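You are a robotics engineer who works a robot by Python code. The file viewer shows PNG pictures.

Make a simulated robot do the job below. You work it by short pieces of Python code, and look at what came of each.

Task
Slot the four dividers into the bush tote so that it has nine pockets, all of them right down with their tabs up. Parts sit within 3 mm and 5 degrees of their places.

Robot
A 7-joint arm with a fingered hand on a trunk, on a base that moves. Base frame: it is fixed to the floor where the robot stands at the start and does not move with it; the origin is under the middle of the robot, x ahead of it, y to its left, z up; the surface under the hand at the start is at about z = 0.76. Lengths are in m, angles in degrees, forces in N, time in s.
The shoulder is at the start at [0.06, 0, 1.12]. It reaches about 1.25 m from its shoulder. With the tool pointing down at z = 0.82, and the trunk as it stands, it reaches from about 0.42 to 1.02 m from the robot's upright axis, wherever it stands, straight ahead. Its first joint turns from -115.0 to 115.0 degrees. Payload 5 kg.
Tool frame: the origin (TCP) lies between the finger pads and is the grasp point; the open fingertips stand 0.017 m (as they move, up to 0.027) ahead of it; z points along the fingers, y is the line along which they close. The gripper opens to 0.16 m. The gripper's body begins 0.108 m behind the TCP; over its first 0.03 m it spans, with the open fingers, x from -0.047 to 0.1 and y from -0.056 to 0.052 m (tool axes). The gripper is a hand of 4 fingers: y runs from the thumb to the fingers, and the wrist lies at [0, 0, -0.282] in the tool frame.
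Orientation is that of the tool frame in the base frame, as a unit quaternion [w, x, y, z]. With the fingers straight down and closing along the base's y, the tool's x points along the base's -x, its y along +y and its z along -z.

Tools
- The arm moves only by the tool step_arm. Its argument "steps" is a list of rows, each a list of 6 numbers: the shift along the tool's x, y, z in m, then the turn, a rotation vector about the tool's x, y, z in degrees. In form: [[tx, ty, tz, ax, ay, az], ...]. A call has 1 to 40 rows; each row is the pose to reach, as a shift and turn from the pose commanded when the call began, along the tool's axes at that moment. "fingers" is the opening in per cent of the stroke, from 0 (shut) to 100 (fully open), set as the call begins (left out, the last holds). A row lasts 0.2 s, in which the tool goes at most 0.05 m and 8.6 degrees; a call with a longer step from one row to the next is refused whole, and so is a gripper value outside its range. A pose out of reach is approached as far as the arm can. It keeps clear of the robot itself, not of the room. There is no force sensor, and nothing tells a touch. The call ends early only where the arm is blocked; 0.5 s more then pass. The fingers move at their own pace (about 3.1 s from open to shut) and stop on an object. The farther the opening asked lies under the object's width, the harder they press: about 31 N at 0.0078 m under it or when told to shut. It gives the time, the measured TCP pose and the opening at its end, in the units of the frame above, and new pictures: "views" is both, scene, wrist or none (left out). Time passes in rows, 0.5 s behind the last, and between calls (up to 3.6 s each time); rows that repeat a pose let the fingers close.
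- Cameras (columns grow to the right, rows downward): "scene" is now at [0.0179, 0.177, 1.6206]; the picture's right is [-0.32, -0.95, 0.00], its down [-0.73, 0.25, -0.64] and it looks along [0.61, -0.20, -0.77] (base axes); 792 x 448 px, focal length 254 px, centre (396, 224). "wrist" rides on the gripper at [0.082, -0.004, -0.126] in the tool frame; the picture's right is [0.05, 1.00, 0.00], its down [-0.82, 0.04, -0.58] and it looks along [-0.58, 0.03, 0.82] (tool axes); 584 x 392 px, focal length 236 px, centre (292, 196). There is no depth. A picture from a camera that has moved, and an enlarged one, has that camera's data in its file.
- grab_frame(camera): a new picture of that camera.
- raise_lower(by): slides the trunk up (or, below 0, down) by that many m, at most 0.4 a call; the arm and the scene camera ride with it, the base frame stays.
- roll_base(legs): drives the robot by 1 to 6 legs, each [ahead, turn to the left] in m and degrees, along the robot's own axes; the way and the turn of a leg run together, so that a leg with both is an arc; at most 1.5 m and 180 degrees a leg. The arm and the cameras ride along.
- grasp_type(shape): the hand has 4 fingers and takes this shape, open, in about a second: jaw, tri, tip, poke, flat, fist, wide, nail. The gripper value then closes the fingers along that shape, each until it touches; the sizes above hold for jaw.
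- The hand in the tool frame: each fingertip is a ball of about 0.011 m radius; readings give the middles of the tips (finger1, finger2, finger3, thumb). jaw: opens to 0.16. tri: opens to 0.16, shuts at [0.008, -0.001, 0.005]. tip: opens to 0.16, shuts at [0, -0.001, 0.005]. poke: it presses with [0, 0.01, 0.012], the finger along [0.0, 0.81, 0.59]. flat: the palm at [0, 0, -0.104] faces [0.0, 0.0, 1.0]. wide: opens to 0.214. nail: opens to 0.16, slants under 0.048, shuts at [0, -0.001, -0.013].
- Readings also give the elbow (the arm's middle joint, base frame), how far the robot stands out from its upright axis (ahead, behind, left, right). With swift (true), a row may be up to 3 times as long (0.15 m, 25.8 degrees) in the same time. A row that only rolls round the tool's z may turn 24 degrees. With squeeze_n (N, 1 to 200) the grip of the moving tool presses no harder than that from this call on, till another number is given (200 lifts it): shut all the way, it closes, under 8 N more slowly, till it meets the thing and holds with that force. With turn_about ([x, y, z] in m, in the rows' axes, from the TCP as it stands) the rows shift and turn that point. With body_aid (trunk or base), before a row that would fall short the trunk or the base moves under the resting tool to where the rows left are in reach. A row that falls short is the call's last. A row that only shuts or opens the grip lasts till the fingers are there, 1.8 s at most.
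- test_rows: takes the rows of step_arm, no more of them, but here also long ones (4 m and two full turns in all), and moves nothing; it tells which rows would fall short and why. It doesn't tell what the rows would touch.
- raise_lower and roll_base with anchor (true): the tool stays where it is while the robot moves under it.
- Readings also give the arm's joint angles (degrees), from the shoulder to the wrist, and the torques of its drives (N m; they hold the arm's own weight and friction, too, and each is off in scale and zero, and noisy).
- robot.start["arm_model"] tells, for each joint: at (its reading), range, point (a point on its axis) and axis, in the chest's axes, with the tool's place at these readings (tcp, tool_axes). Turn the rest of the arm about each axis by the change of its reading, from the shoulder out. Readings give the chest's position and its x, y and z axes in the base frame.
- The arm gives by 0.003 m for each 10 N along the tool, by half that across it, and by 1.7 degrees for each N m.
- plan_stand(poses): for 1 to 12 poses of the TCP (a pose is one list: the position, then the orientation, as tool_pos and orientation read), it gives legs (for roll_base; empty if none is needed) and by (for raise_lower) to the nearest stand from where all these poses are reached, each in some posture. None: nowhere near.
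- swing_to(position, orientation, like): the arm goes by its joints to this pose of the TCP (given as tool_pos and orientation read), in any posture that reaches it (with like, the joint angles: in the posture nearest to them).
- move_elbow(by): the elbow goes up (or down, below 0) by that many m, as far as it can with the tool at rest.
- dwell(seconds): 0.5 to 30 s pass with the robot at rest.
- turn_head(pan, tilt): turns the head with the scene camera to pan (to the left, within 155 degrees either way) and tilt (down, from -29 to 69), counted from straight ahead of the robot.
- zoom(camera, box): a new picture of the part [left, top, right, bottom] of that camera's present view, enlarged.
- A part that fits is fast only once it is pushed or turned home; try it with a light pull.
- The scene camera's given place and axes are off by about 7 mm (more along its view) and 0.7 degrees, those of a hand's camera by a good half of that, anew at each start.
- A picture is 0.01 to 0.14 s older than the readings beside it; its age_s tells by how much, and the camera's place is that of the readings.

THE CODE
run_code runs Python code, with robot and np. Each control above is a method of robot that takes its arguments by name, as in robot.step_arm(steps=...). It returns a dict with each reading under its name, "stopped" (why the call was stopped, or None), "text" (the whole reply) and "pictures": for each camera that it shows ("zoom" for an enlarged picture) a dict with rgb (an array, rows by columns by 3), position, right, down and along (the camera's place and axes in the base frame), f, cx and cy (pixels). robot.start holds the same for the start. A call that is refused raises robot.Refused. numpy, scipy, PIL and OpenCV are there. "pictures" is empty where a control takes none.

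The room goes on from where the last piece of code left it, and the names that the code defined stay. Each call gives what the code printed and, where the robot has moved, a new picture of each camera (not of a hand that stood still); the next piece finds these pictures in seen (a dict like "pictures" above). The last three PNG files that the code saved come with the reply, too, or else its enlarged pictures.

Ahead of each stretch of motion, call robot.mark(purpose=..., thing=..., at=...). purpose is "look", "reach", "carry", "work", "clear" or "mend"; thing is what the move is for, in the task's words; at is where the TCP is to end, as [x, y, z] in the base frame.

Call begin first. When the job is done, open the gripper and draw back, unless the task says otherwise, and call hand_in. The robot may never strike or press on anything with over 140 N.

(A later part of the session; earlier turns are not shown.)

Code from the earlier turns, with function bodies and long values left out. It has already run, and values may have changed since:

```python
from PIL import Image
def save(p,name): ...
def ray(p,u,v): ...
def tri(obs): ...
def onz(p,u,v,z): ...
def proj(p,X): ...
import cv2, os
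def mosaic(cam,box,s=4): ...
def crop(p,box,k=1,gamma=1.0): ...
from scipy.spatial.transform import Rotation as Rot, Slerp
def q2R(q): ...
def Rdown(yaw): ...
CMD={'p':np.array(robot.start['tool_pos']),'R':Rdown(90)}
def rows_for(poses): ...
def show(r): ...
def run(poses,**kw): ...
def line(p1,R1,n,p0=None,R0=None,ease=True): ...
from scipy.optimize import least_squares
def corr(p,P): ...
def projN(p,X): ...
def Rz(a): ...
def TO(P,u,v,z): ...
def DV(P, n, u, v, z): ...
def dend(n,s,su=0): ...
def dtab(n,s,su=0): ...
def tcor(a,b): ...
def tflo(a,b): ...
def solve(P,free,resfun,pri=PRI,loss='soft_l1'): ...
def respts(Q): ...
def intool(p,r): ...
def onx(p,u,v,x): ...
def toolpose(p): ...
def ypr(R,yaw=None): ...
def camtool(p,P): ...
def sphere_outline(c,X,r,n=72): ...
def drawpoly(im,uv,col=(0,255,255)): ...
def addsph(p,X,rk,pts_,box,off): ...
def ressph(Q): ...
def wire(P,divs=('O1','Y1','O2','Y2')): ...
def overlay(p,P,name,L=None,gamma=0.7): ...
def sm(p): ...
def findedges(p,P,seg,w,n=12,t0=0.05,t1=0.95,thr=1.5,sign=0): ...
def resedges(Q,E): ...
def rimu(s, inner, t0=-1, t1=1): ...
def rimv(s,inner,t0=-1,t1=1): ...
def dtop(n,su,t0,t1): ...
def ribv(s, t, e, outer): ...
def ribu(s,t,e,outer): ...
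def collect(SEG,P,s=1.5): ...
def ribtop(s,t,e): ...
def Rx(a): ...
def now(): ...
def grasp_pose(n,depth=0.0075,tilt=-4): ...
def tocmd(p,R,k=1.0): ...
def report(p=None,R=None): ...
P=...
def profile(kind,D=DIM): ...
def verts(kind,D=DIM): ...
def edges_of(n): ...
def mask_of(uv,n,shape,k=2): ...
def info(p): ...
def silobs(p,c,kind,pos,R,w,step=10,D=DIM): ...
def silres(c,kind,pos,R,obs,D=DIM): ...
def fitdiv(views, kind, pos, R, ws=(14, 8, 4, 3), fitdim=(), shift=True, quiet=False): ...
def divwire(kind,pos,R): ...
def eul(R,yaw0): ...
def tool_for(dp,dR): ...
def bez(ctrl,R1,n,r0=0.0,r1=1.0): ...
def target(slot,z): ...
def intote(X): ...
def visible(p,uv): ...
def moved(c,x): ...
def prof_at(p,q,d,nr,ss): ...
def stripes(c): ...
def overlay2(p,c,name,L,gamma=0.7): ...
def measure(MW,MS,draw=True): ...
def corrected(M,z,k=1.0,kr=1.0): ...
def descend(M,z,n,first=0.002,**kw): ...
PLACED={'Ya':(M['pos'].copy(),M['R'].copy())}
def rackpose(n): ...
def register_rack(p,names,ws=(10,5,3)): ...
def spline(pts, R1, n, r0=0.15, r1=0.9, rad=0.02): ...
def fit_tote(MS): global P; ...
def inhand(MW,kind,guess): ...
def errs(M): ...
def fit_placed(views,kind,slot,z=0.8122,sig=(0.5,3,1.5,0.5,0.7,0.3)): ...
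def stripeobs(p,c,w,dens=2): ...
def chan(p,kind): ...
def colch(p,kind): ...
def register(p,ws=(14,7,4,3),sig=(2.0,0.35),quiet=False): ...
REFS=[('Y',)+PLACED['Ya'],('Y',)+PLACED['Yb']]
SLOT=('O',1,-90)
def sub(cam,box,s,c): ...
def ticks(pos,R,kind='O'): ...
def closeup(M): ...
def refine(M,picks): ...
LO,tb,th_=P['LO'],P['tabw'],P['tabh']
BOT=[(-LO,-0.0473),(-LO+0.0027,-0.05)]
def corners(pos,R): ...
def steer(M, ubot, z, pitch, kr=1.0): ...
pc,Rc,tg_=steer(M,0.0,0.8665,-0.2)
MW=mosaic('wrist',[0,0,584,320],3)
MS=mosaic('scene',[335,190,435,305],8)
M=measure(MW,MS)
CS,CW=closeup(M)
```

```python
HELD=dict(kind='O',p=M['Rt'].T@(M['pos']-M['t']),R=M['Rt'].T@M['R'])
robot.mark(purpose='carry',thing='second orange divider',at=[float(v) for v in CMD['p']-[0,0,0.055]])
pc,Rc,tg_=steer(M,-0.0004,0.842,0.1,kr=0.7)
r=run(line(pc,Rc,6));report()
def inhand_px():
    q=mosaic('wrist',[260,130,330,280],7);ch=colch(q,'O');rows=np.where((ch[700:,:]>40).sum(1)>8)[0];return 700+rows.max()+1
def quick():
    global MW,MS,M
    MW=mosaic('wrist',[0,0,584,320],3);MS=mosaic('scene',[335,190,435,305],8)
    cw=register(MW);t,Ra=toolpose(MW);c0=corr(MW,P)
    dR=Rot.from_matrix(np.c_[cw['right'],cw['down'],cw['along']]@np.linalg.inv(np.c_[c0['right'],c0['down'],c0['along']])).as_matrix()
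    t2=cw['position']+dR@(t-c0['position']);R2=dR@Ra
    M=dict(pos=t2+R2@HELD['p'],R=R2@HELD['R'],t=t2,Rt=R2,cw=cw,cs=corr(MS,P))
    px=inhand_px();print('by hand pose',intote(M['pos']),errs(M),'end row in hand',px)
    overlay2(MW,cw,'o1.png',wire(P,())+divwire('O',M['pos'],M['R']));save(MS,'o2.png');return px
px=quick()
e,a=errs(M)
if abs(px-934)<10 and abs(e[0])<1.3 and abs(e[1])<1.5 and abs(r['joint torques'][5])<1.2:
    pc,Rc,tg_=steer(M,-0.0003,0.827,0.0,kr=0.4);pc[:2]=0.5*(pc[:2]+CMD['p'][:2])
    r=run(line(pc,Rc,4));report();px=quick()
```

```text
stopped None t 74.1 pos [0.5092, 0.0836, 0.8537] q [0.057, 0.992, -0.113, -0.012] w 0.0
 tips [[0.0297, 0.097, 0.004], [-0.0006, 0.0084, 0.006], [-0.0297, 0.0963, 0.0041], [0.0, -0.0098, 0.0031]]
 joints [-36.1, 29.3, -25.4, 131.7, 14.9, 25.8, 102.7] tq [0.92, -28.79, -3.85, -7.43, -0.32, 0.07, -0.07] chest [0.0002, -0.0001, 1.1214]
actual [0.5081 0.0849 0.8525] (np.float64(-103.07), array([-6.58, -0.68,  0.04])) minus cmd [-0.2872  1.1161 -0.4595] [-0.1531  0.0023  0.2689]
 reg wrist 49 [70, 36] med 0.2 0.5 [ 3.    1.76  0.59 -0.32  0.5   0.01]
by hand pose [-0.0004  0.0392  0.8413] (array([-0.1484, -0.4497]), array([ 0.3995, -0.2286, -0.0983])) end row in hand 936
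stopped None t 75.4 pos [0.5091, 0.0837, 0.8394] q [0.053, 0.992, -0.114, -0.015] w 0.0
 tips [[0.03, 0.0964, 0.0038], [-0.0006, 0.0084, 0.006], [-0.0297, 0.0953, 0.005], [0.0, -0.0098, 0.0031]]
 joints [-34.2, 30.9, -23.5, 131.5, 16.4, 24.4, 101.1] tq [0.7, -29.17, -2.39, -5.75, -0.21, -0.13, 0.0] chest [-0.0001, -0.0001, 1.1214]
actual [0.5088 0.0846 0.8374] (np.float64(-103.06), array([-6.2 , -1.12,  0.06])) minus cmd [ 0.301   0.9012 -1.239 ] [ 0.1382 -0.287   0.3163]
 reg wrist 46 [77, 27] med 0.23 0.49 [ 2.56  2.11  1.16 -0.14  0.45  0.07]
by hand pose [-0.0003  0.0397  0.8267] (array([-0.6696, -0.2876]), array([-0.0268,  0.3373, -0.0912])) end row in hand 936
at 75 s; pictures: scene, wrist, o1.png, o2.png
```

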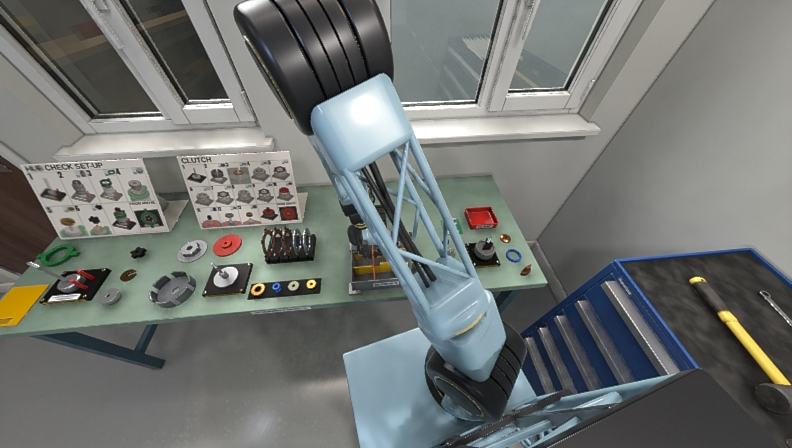

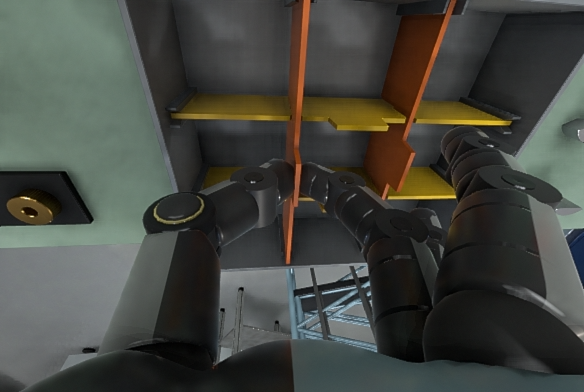

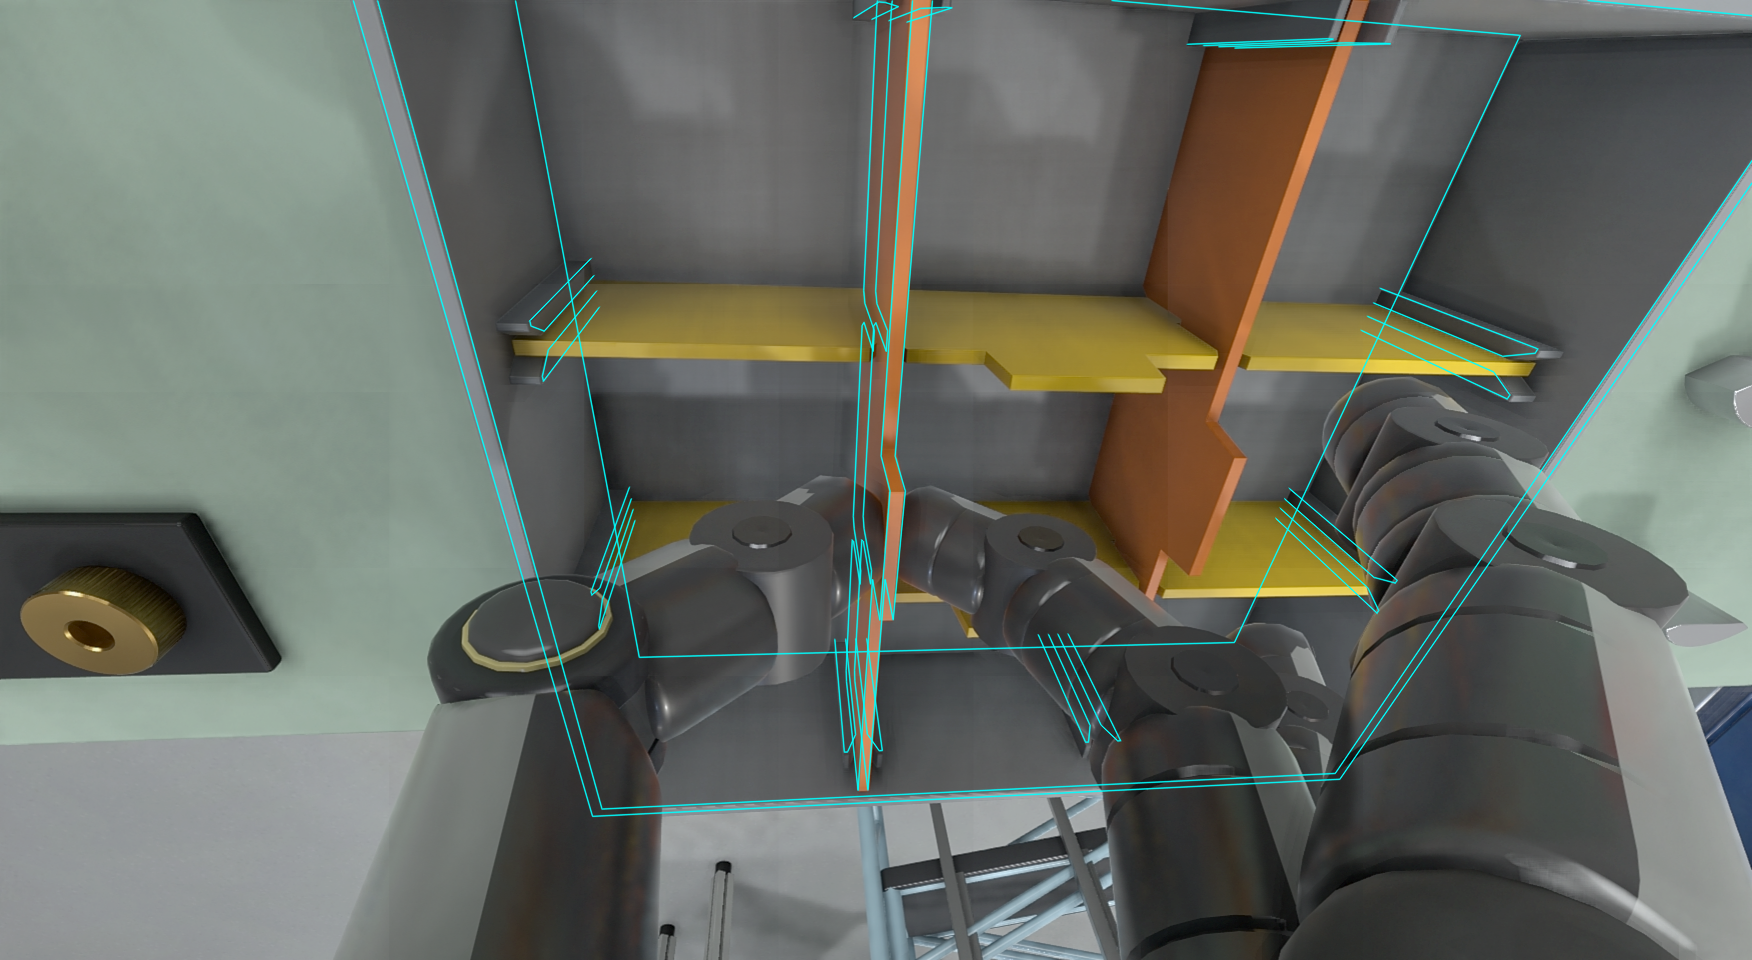

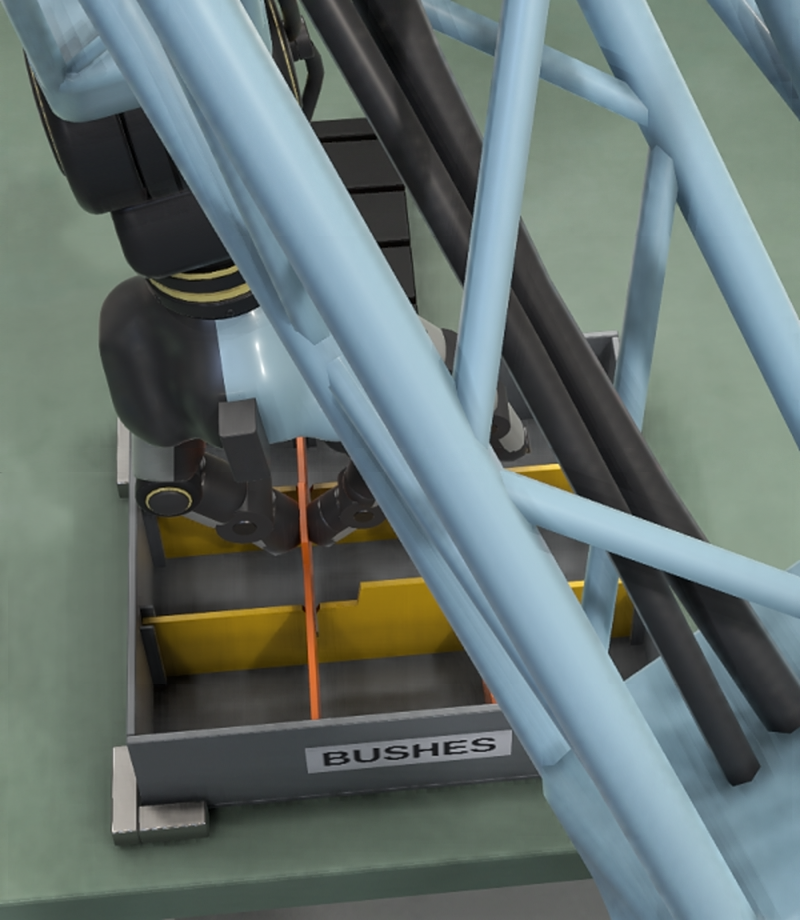

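```python
pc,Rc,tg_=steer(M,-0.0003,0.8117,0.0,kr=0.4);pc[:2]=0.5*(pc[:2]+CMD['p'][:2])
r=run(line(pc,Rc,4));report();px=quick()
```

```text
stopped None t 76.5 pos [0.5091, 0.0851, 0.8245] q [0.053, 0.992, -0.113, -0.015] w 0.0
 tips [[0.0307, 0.0942, 0.0035], [-0.0006, 0.0084, 0.006], [-0.0303, 0.0955, 0.004], [0.0, -0.0098, 0.0031]]
 joints [-33.0, 32.4, -22.2, 131.5, 17.4, 22.8, 100.2] tq [1.28, -29.14, -3.35, -7.31, -0.09, 0.05, -0.05] chest [0.0001, -0.0001, 1.1214]
actual [0.5096 0.0833 0.8245] (np.float64(-103.04), array([-6.21, -1.07,  0.06])) minus cmd [ 1.1765 -0.093   0.8828] [ 0.2589 -0.2481  0.3208]
 reg wrist 37 [76, 11] med 0.87 0.49 [ 1.27  8.31 -3.22 -1.6   0.57  0.46]
by hand pose [-0.0012  0.0404  0.8097] (array([-1.3349, -1.2229]), array([ 0.2278, -1.126 ,  0.3437])) end row in hand 940
at 77 s; pictures: scene, wrist, o1.png, o2.png
```

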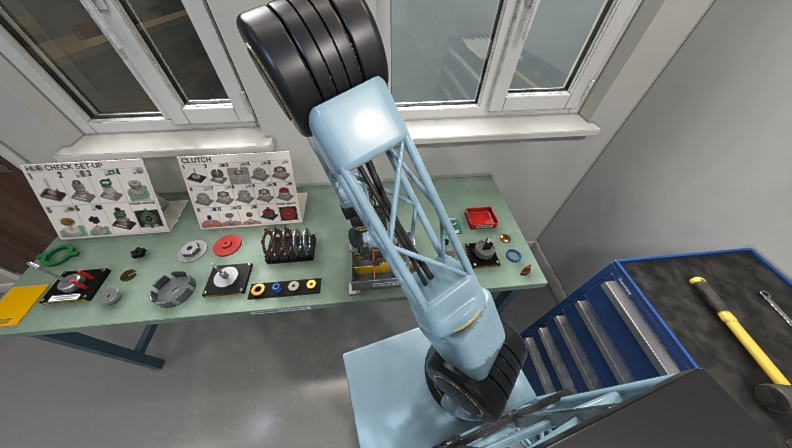

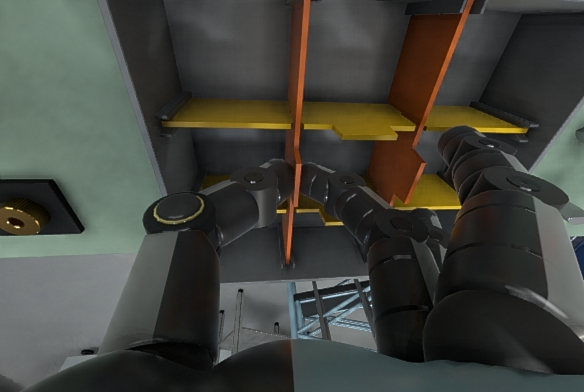

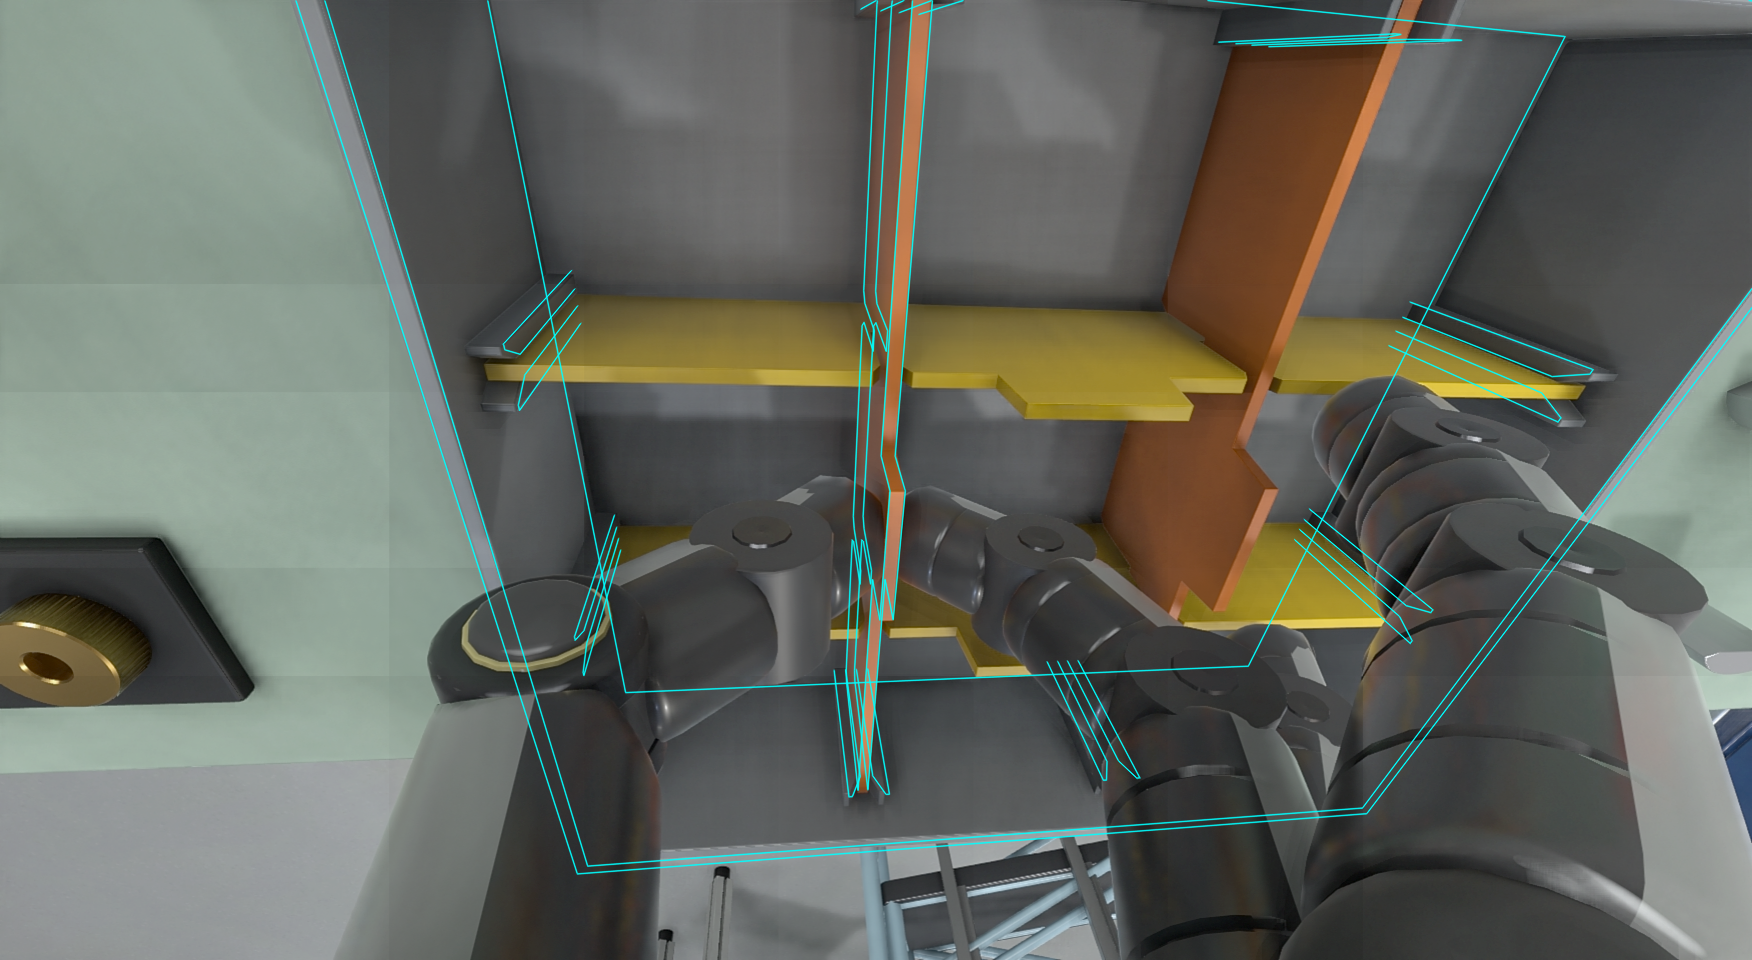

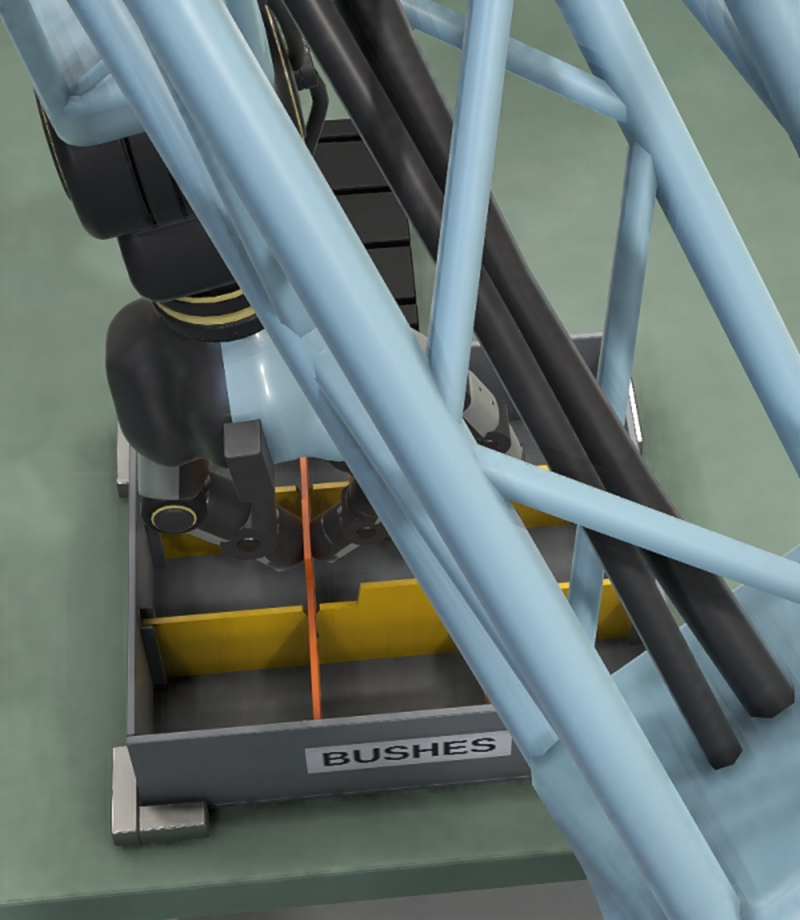

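```python
end=TO(P,0.04,-0.005,0.99)
robot.mark(purpose='clear',thing='second orange divider',at=[float(v) for v in end])
r=run([(CMD['p'],CMD['R'])],fingers=9)
assert r['width']>0.01
path=spline([np.r_[CMD['p'][:2],0.90],end],Rdown(P['Tyaw']-90),12,r0=0.25,r1=1.0,rad=0.025)
r=run(path,fingers=100)
MW=mosaic('wrist',[110,0,480,260],4);MS=mosaic('scene',[335,190,435,305],8)
save(MW,'o1.png');save(MS,'o2.png')
```

```text
stopped None t 78.1 pos [0.5092, 0.0849, 0.825] q [0.052, 0.992, -0.113, -0.016] w 0.0158
 tips [[0.0296, 0.1237, -0.0144], [0.0, 0.0177, 0.0059], [-0.0296, 0.1227, -0.0144], [0.0001, -0.0198, 0.0043]]
 joints [-33.0, 32.4, -22.2, 131.5, 17.4, 22.7, 100.2] tq [0.72, -28.68, -3.51, -6.45, -0.23, 0.1, -0.1] chest [-0.0, -0.0001, 1.1214]
stopped None t 81.0 pos [0.5393, 0.0302, 0.9905] q [0.0, 0.994, -0.113, 0.001] w 0.1601
 tips [[0.0302, 0.1256, -0.0158], [-0.0002, 0.0907, 0.0058], [-0.0299, 0.1237, -0.0142], [0.0006, -0.0935, 0.0037]]
 joints [-29.9, 14.0, -29.3, 127.6, 10.6, 40.4, 96.2] tq [0.68, -21.09, -2.72, -11.96, -0.25, 0.07, -0.03] chest [0.0002, -0.0003, 1.1193]
at 81 s; pictures: scene, wrist, o1.png, o2.png
```

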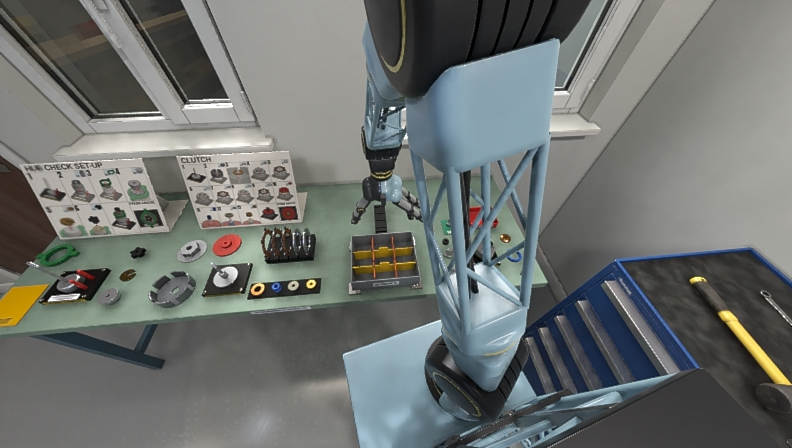

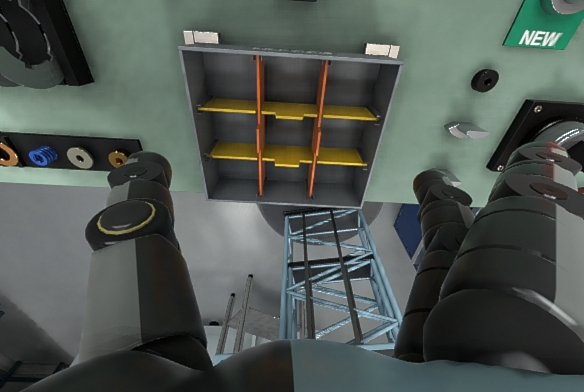

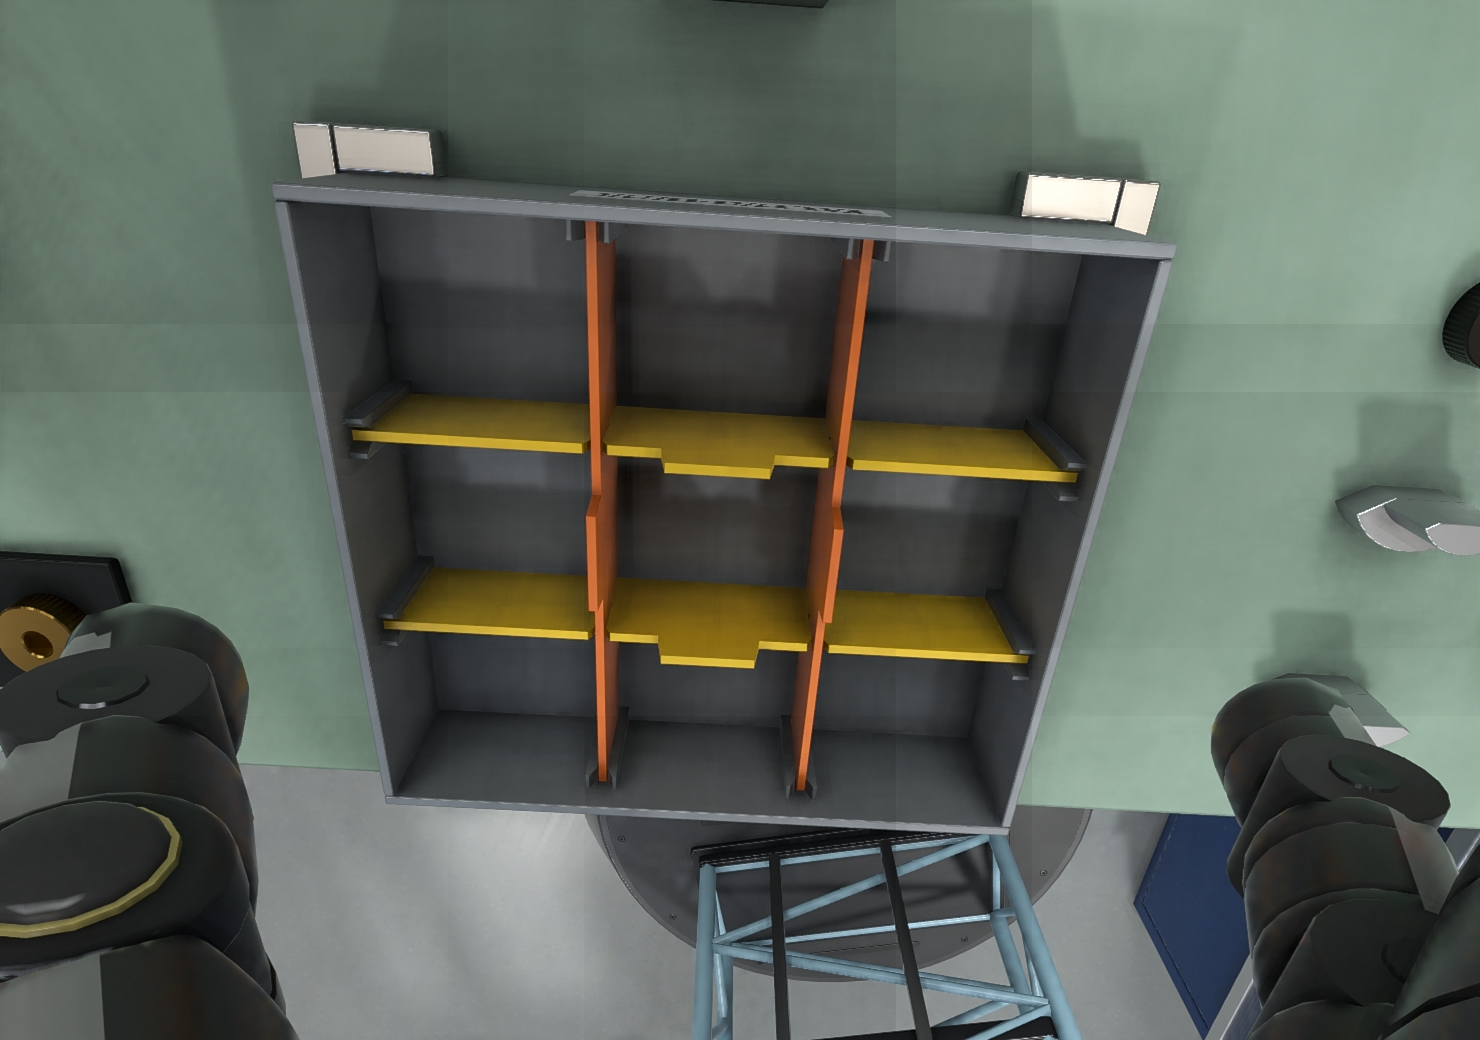

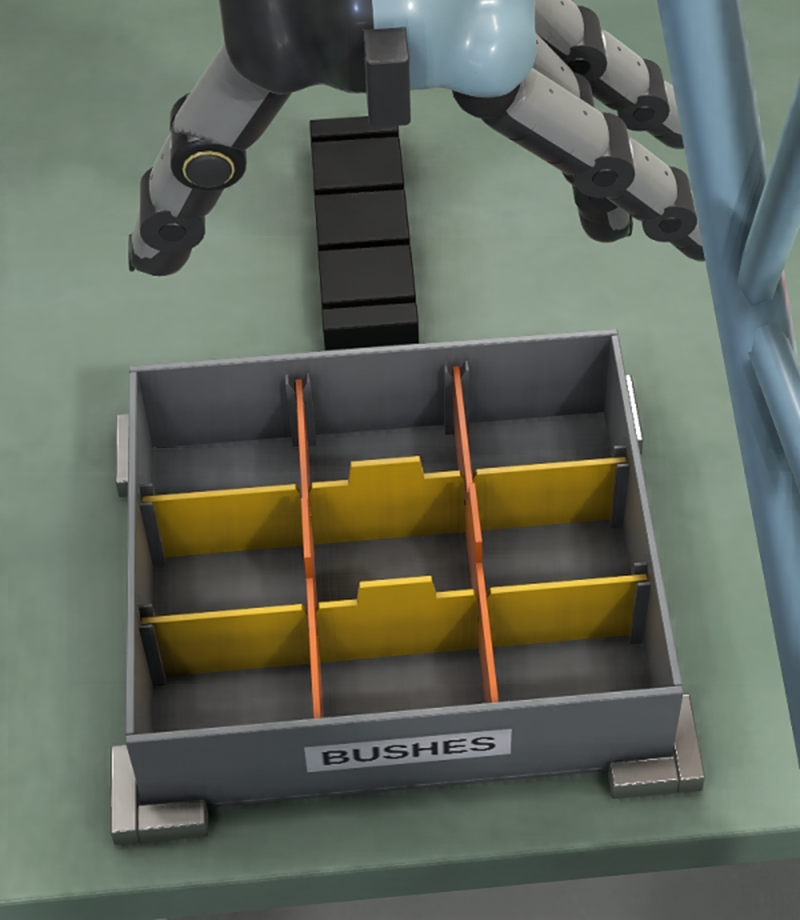

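```python
fit_tote(MS);cs=register(MS);REFS_=REFS;REFS=[];cw=register(MW)
print('floor',P['zfl'],'expected body top',P['zfl']+0.05,'expected tab top',P['zfl']+0.05+P['tabh'])
for n,s in(('far',('Y',1)),('near',('Y',-1))): PLACED[n]=fit_placed([(MW,cw),(MS,cs)],'Y',s,sig=(3,3,3,2,2,2))
for n,s,w in [('left tab far',(306,498),(592.5,516)),('left tab near',(309,558),(593,610)),('right tab far',(472,484),(838,529)),('right tab near',(479,542),(828,622)),
              ('left far end',(299,380),(591,221)),('right far end',(457,367),(868,240))]:
    X,res=tri([(cs,*s),(cw,*w)]);print(n,intote(X),res)
L=sum([divwire(k,*target(s,0.8125)) for k,s in(('Y',('Y',1)),('Y',('Y',-1)),('O',('O',1,90)),('O',('O',-1,90)))],[])
overlay2(MW,cw,'o1.png',L)
q=crop(MS,[110,320,700,800],2);overlay2(q,dict(cs,f=q['f'],cx=q['cx'],cy=q['cy']),'o2.png',L)
a=robot.start['pictures']['scene']['rgb'];b=robot.grab_frame(camera='scene')['pictures']['scene']['rgb']
Image.fromarray(cv2.resize(np.r_[a[140:340,:560],b[140:340,:560]],None,fx=2.4,fy=2.4,interpolation=cv2.INTER_CUBIC)).save('o3.png')
```

```text
tote moved [-0.29  0.3   0.05]
 reg scene 188 [] med 0.25  [-0.67  0.05  0.15  0.   -0.03 -0.01]
 reg wrist 121 [] med 0.22  [ 2.5  -0.03  1.04  0.12  0.41 -0.07]
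floor 0.762227021556946 expected body top 0.812227021556946 expected tab top 0.8274576722252146
  ('Y', 1) [127, 101] across, along, up mm / deg [ 0.04 -0.16  0.32  0.02  0.11  0.11] med 0.25
  ('Y', -1) [123, 102] across, along, up mm / deg [-0.05 -0.17  0.55  0.05  0.18  0.11] med 0.25
left tab far [0.0162 0.038  0.8272] [0.0002, 0.0002]
left tab near [-0.0159  0.0385  0.8269] [0.0004, 0.0004]
right tab far [ 0.0166 -0.0393  0.8269] [0.0001, 0.0001]
right tab near [-0.0152 -0.0396  0.8272] [0.0001, 0.0001]
left far end [0.095  0.0384 0.8127] [0.0, 0.0]
right far end [ 0.095  -0.0394  0.8133] [0.0004, 0.0004]
at 81 s; pictures: o1.png, o2.png, o3.png
```

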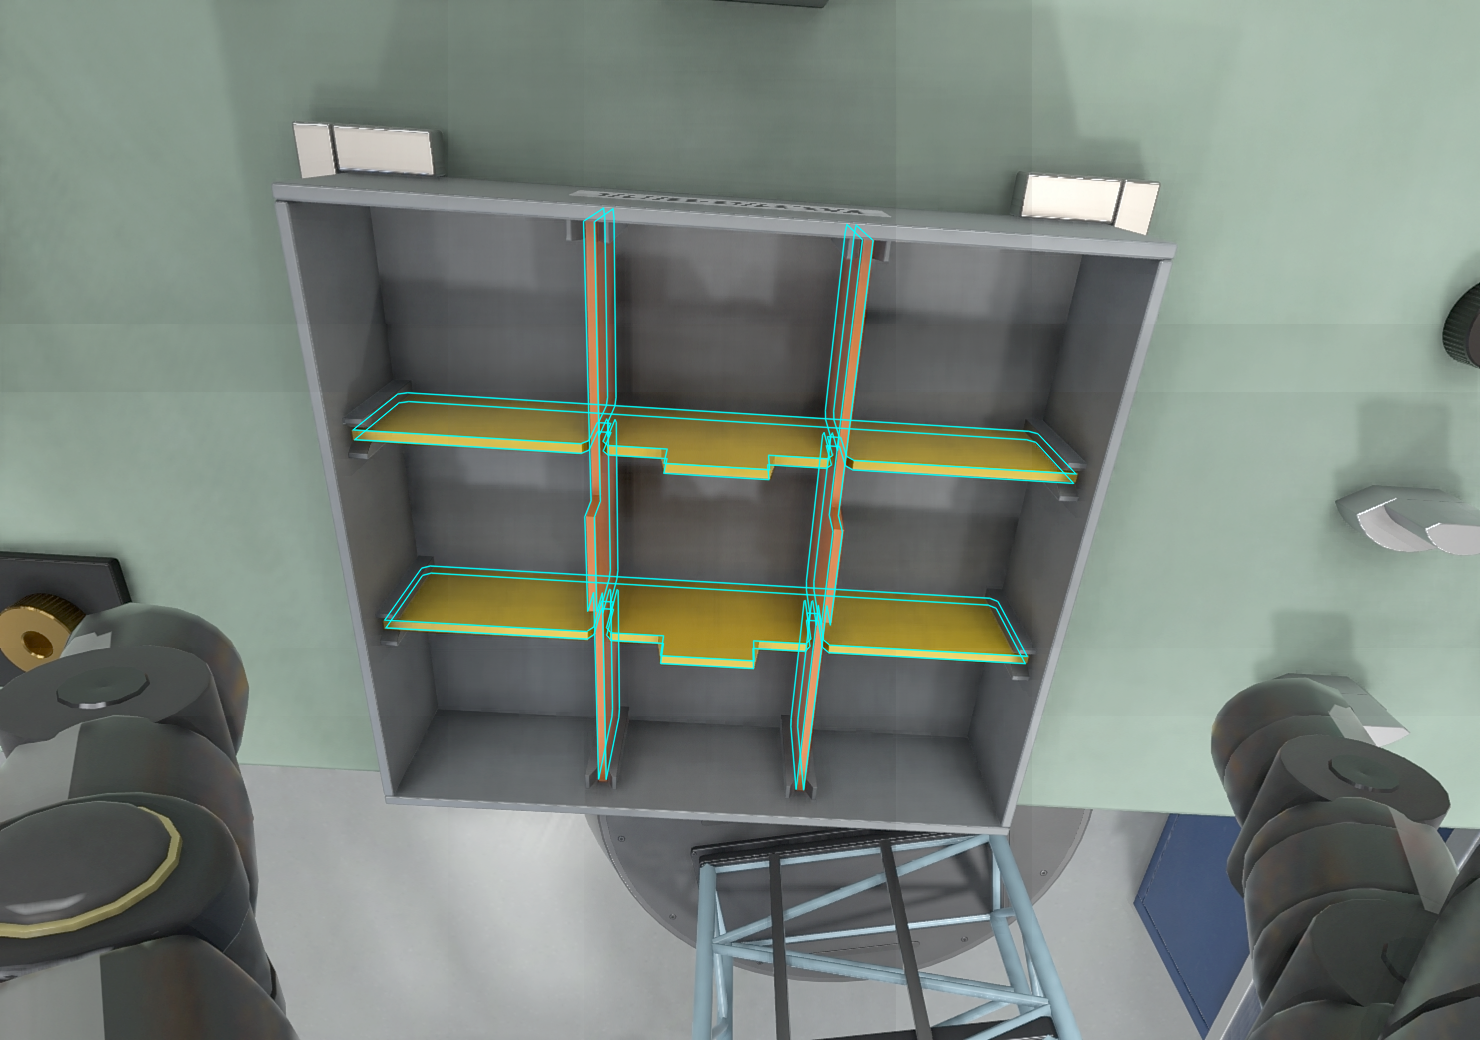

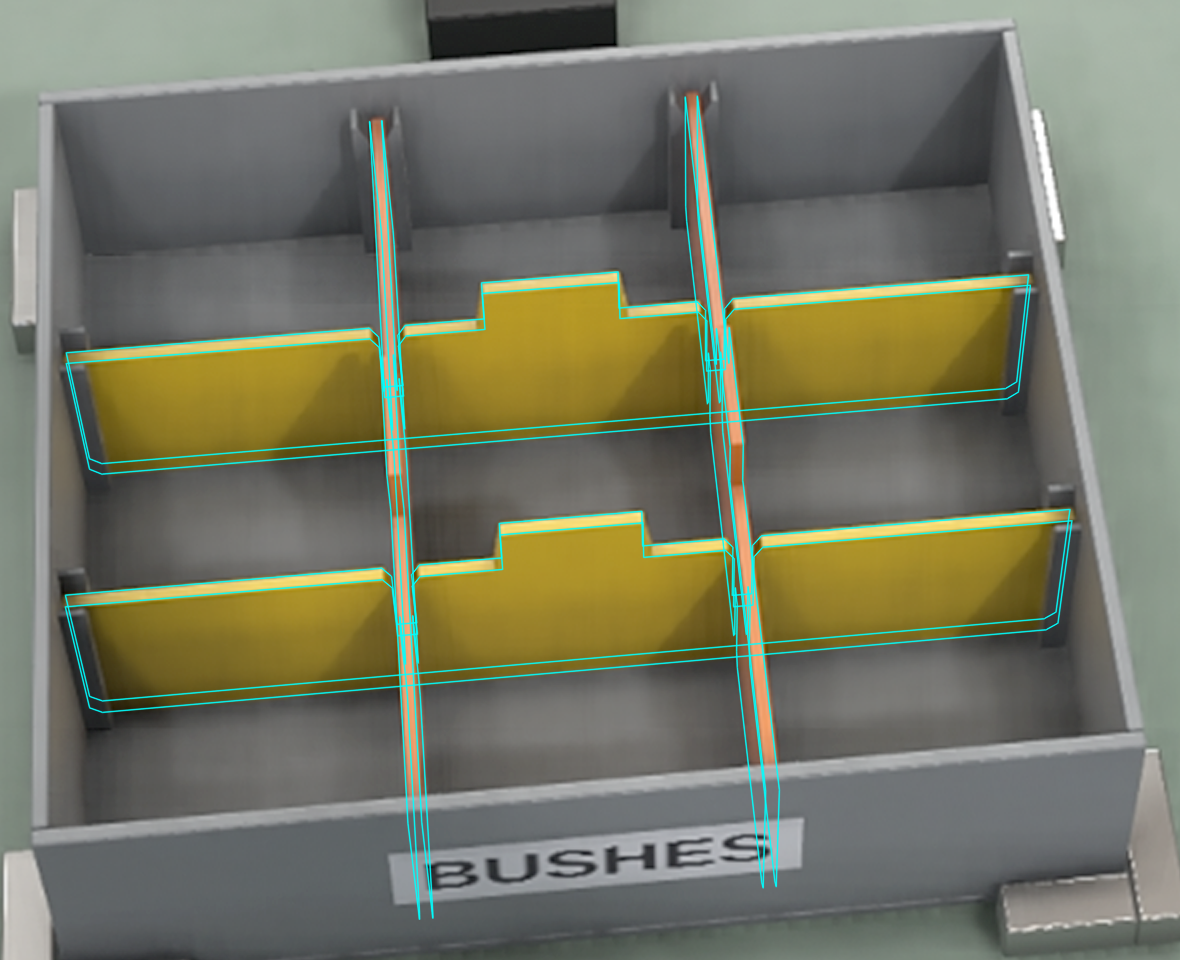

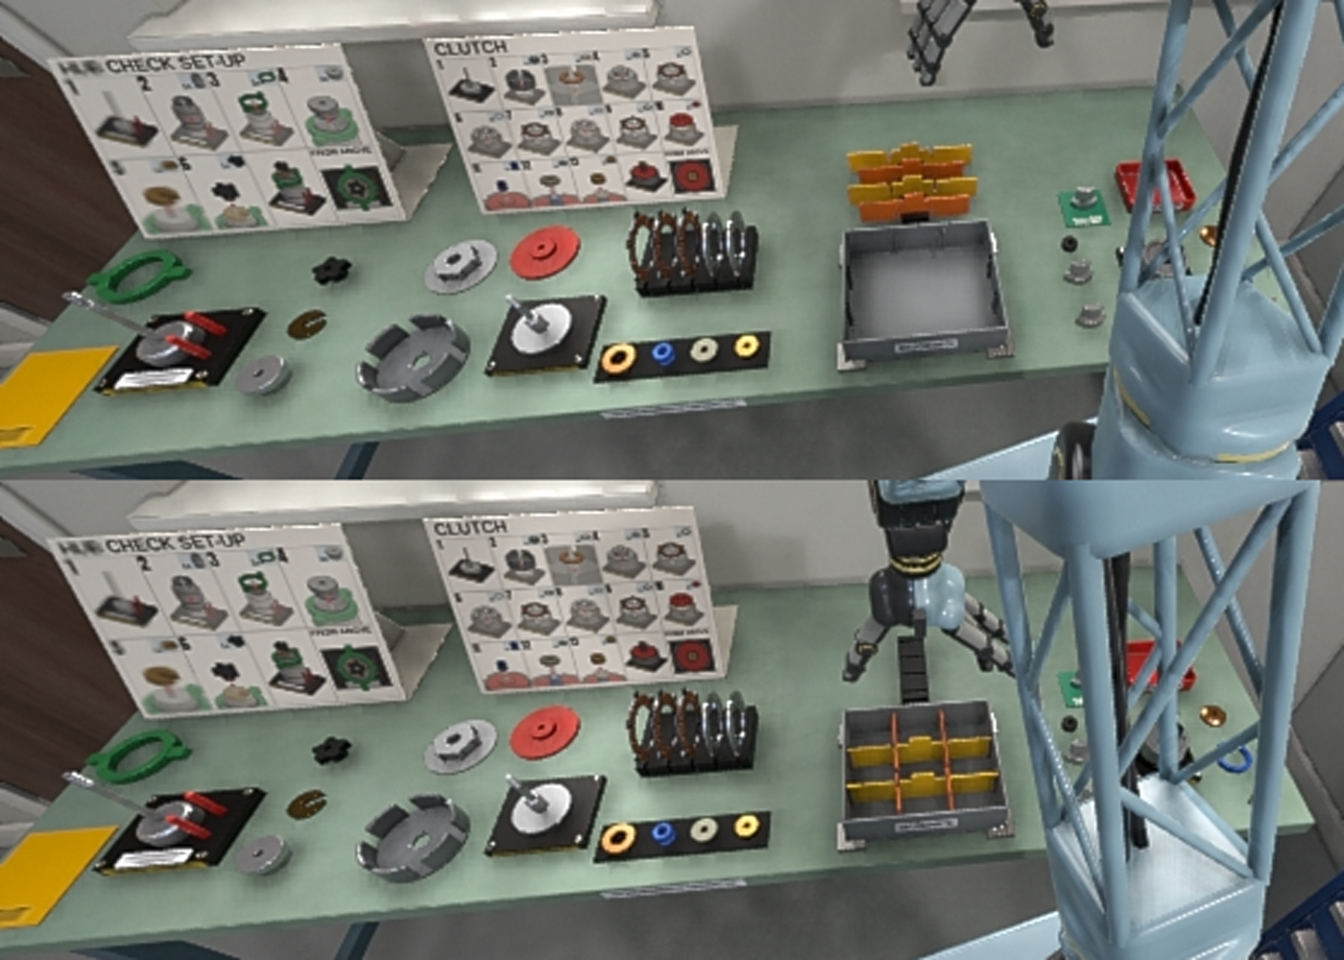

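Request:
hand_in()

```text
Handed in.
```

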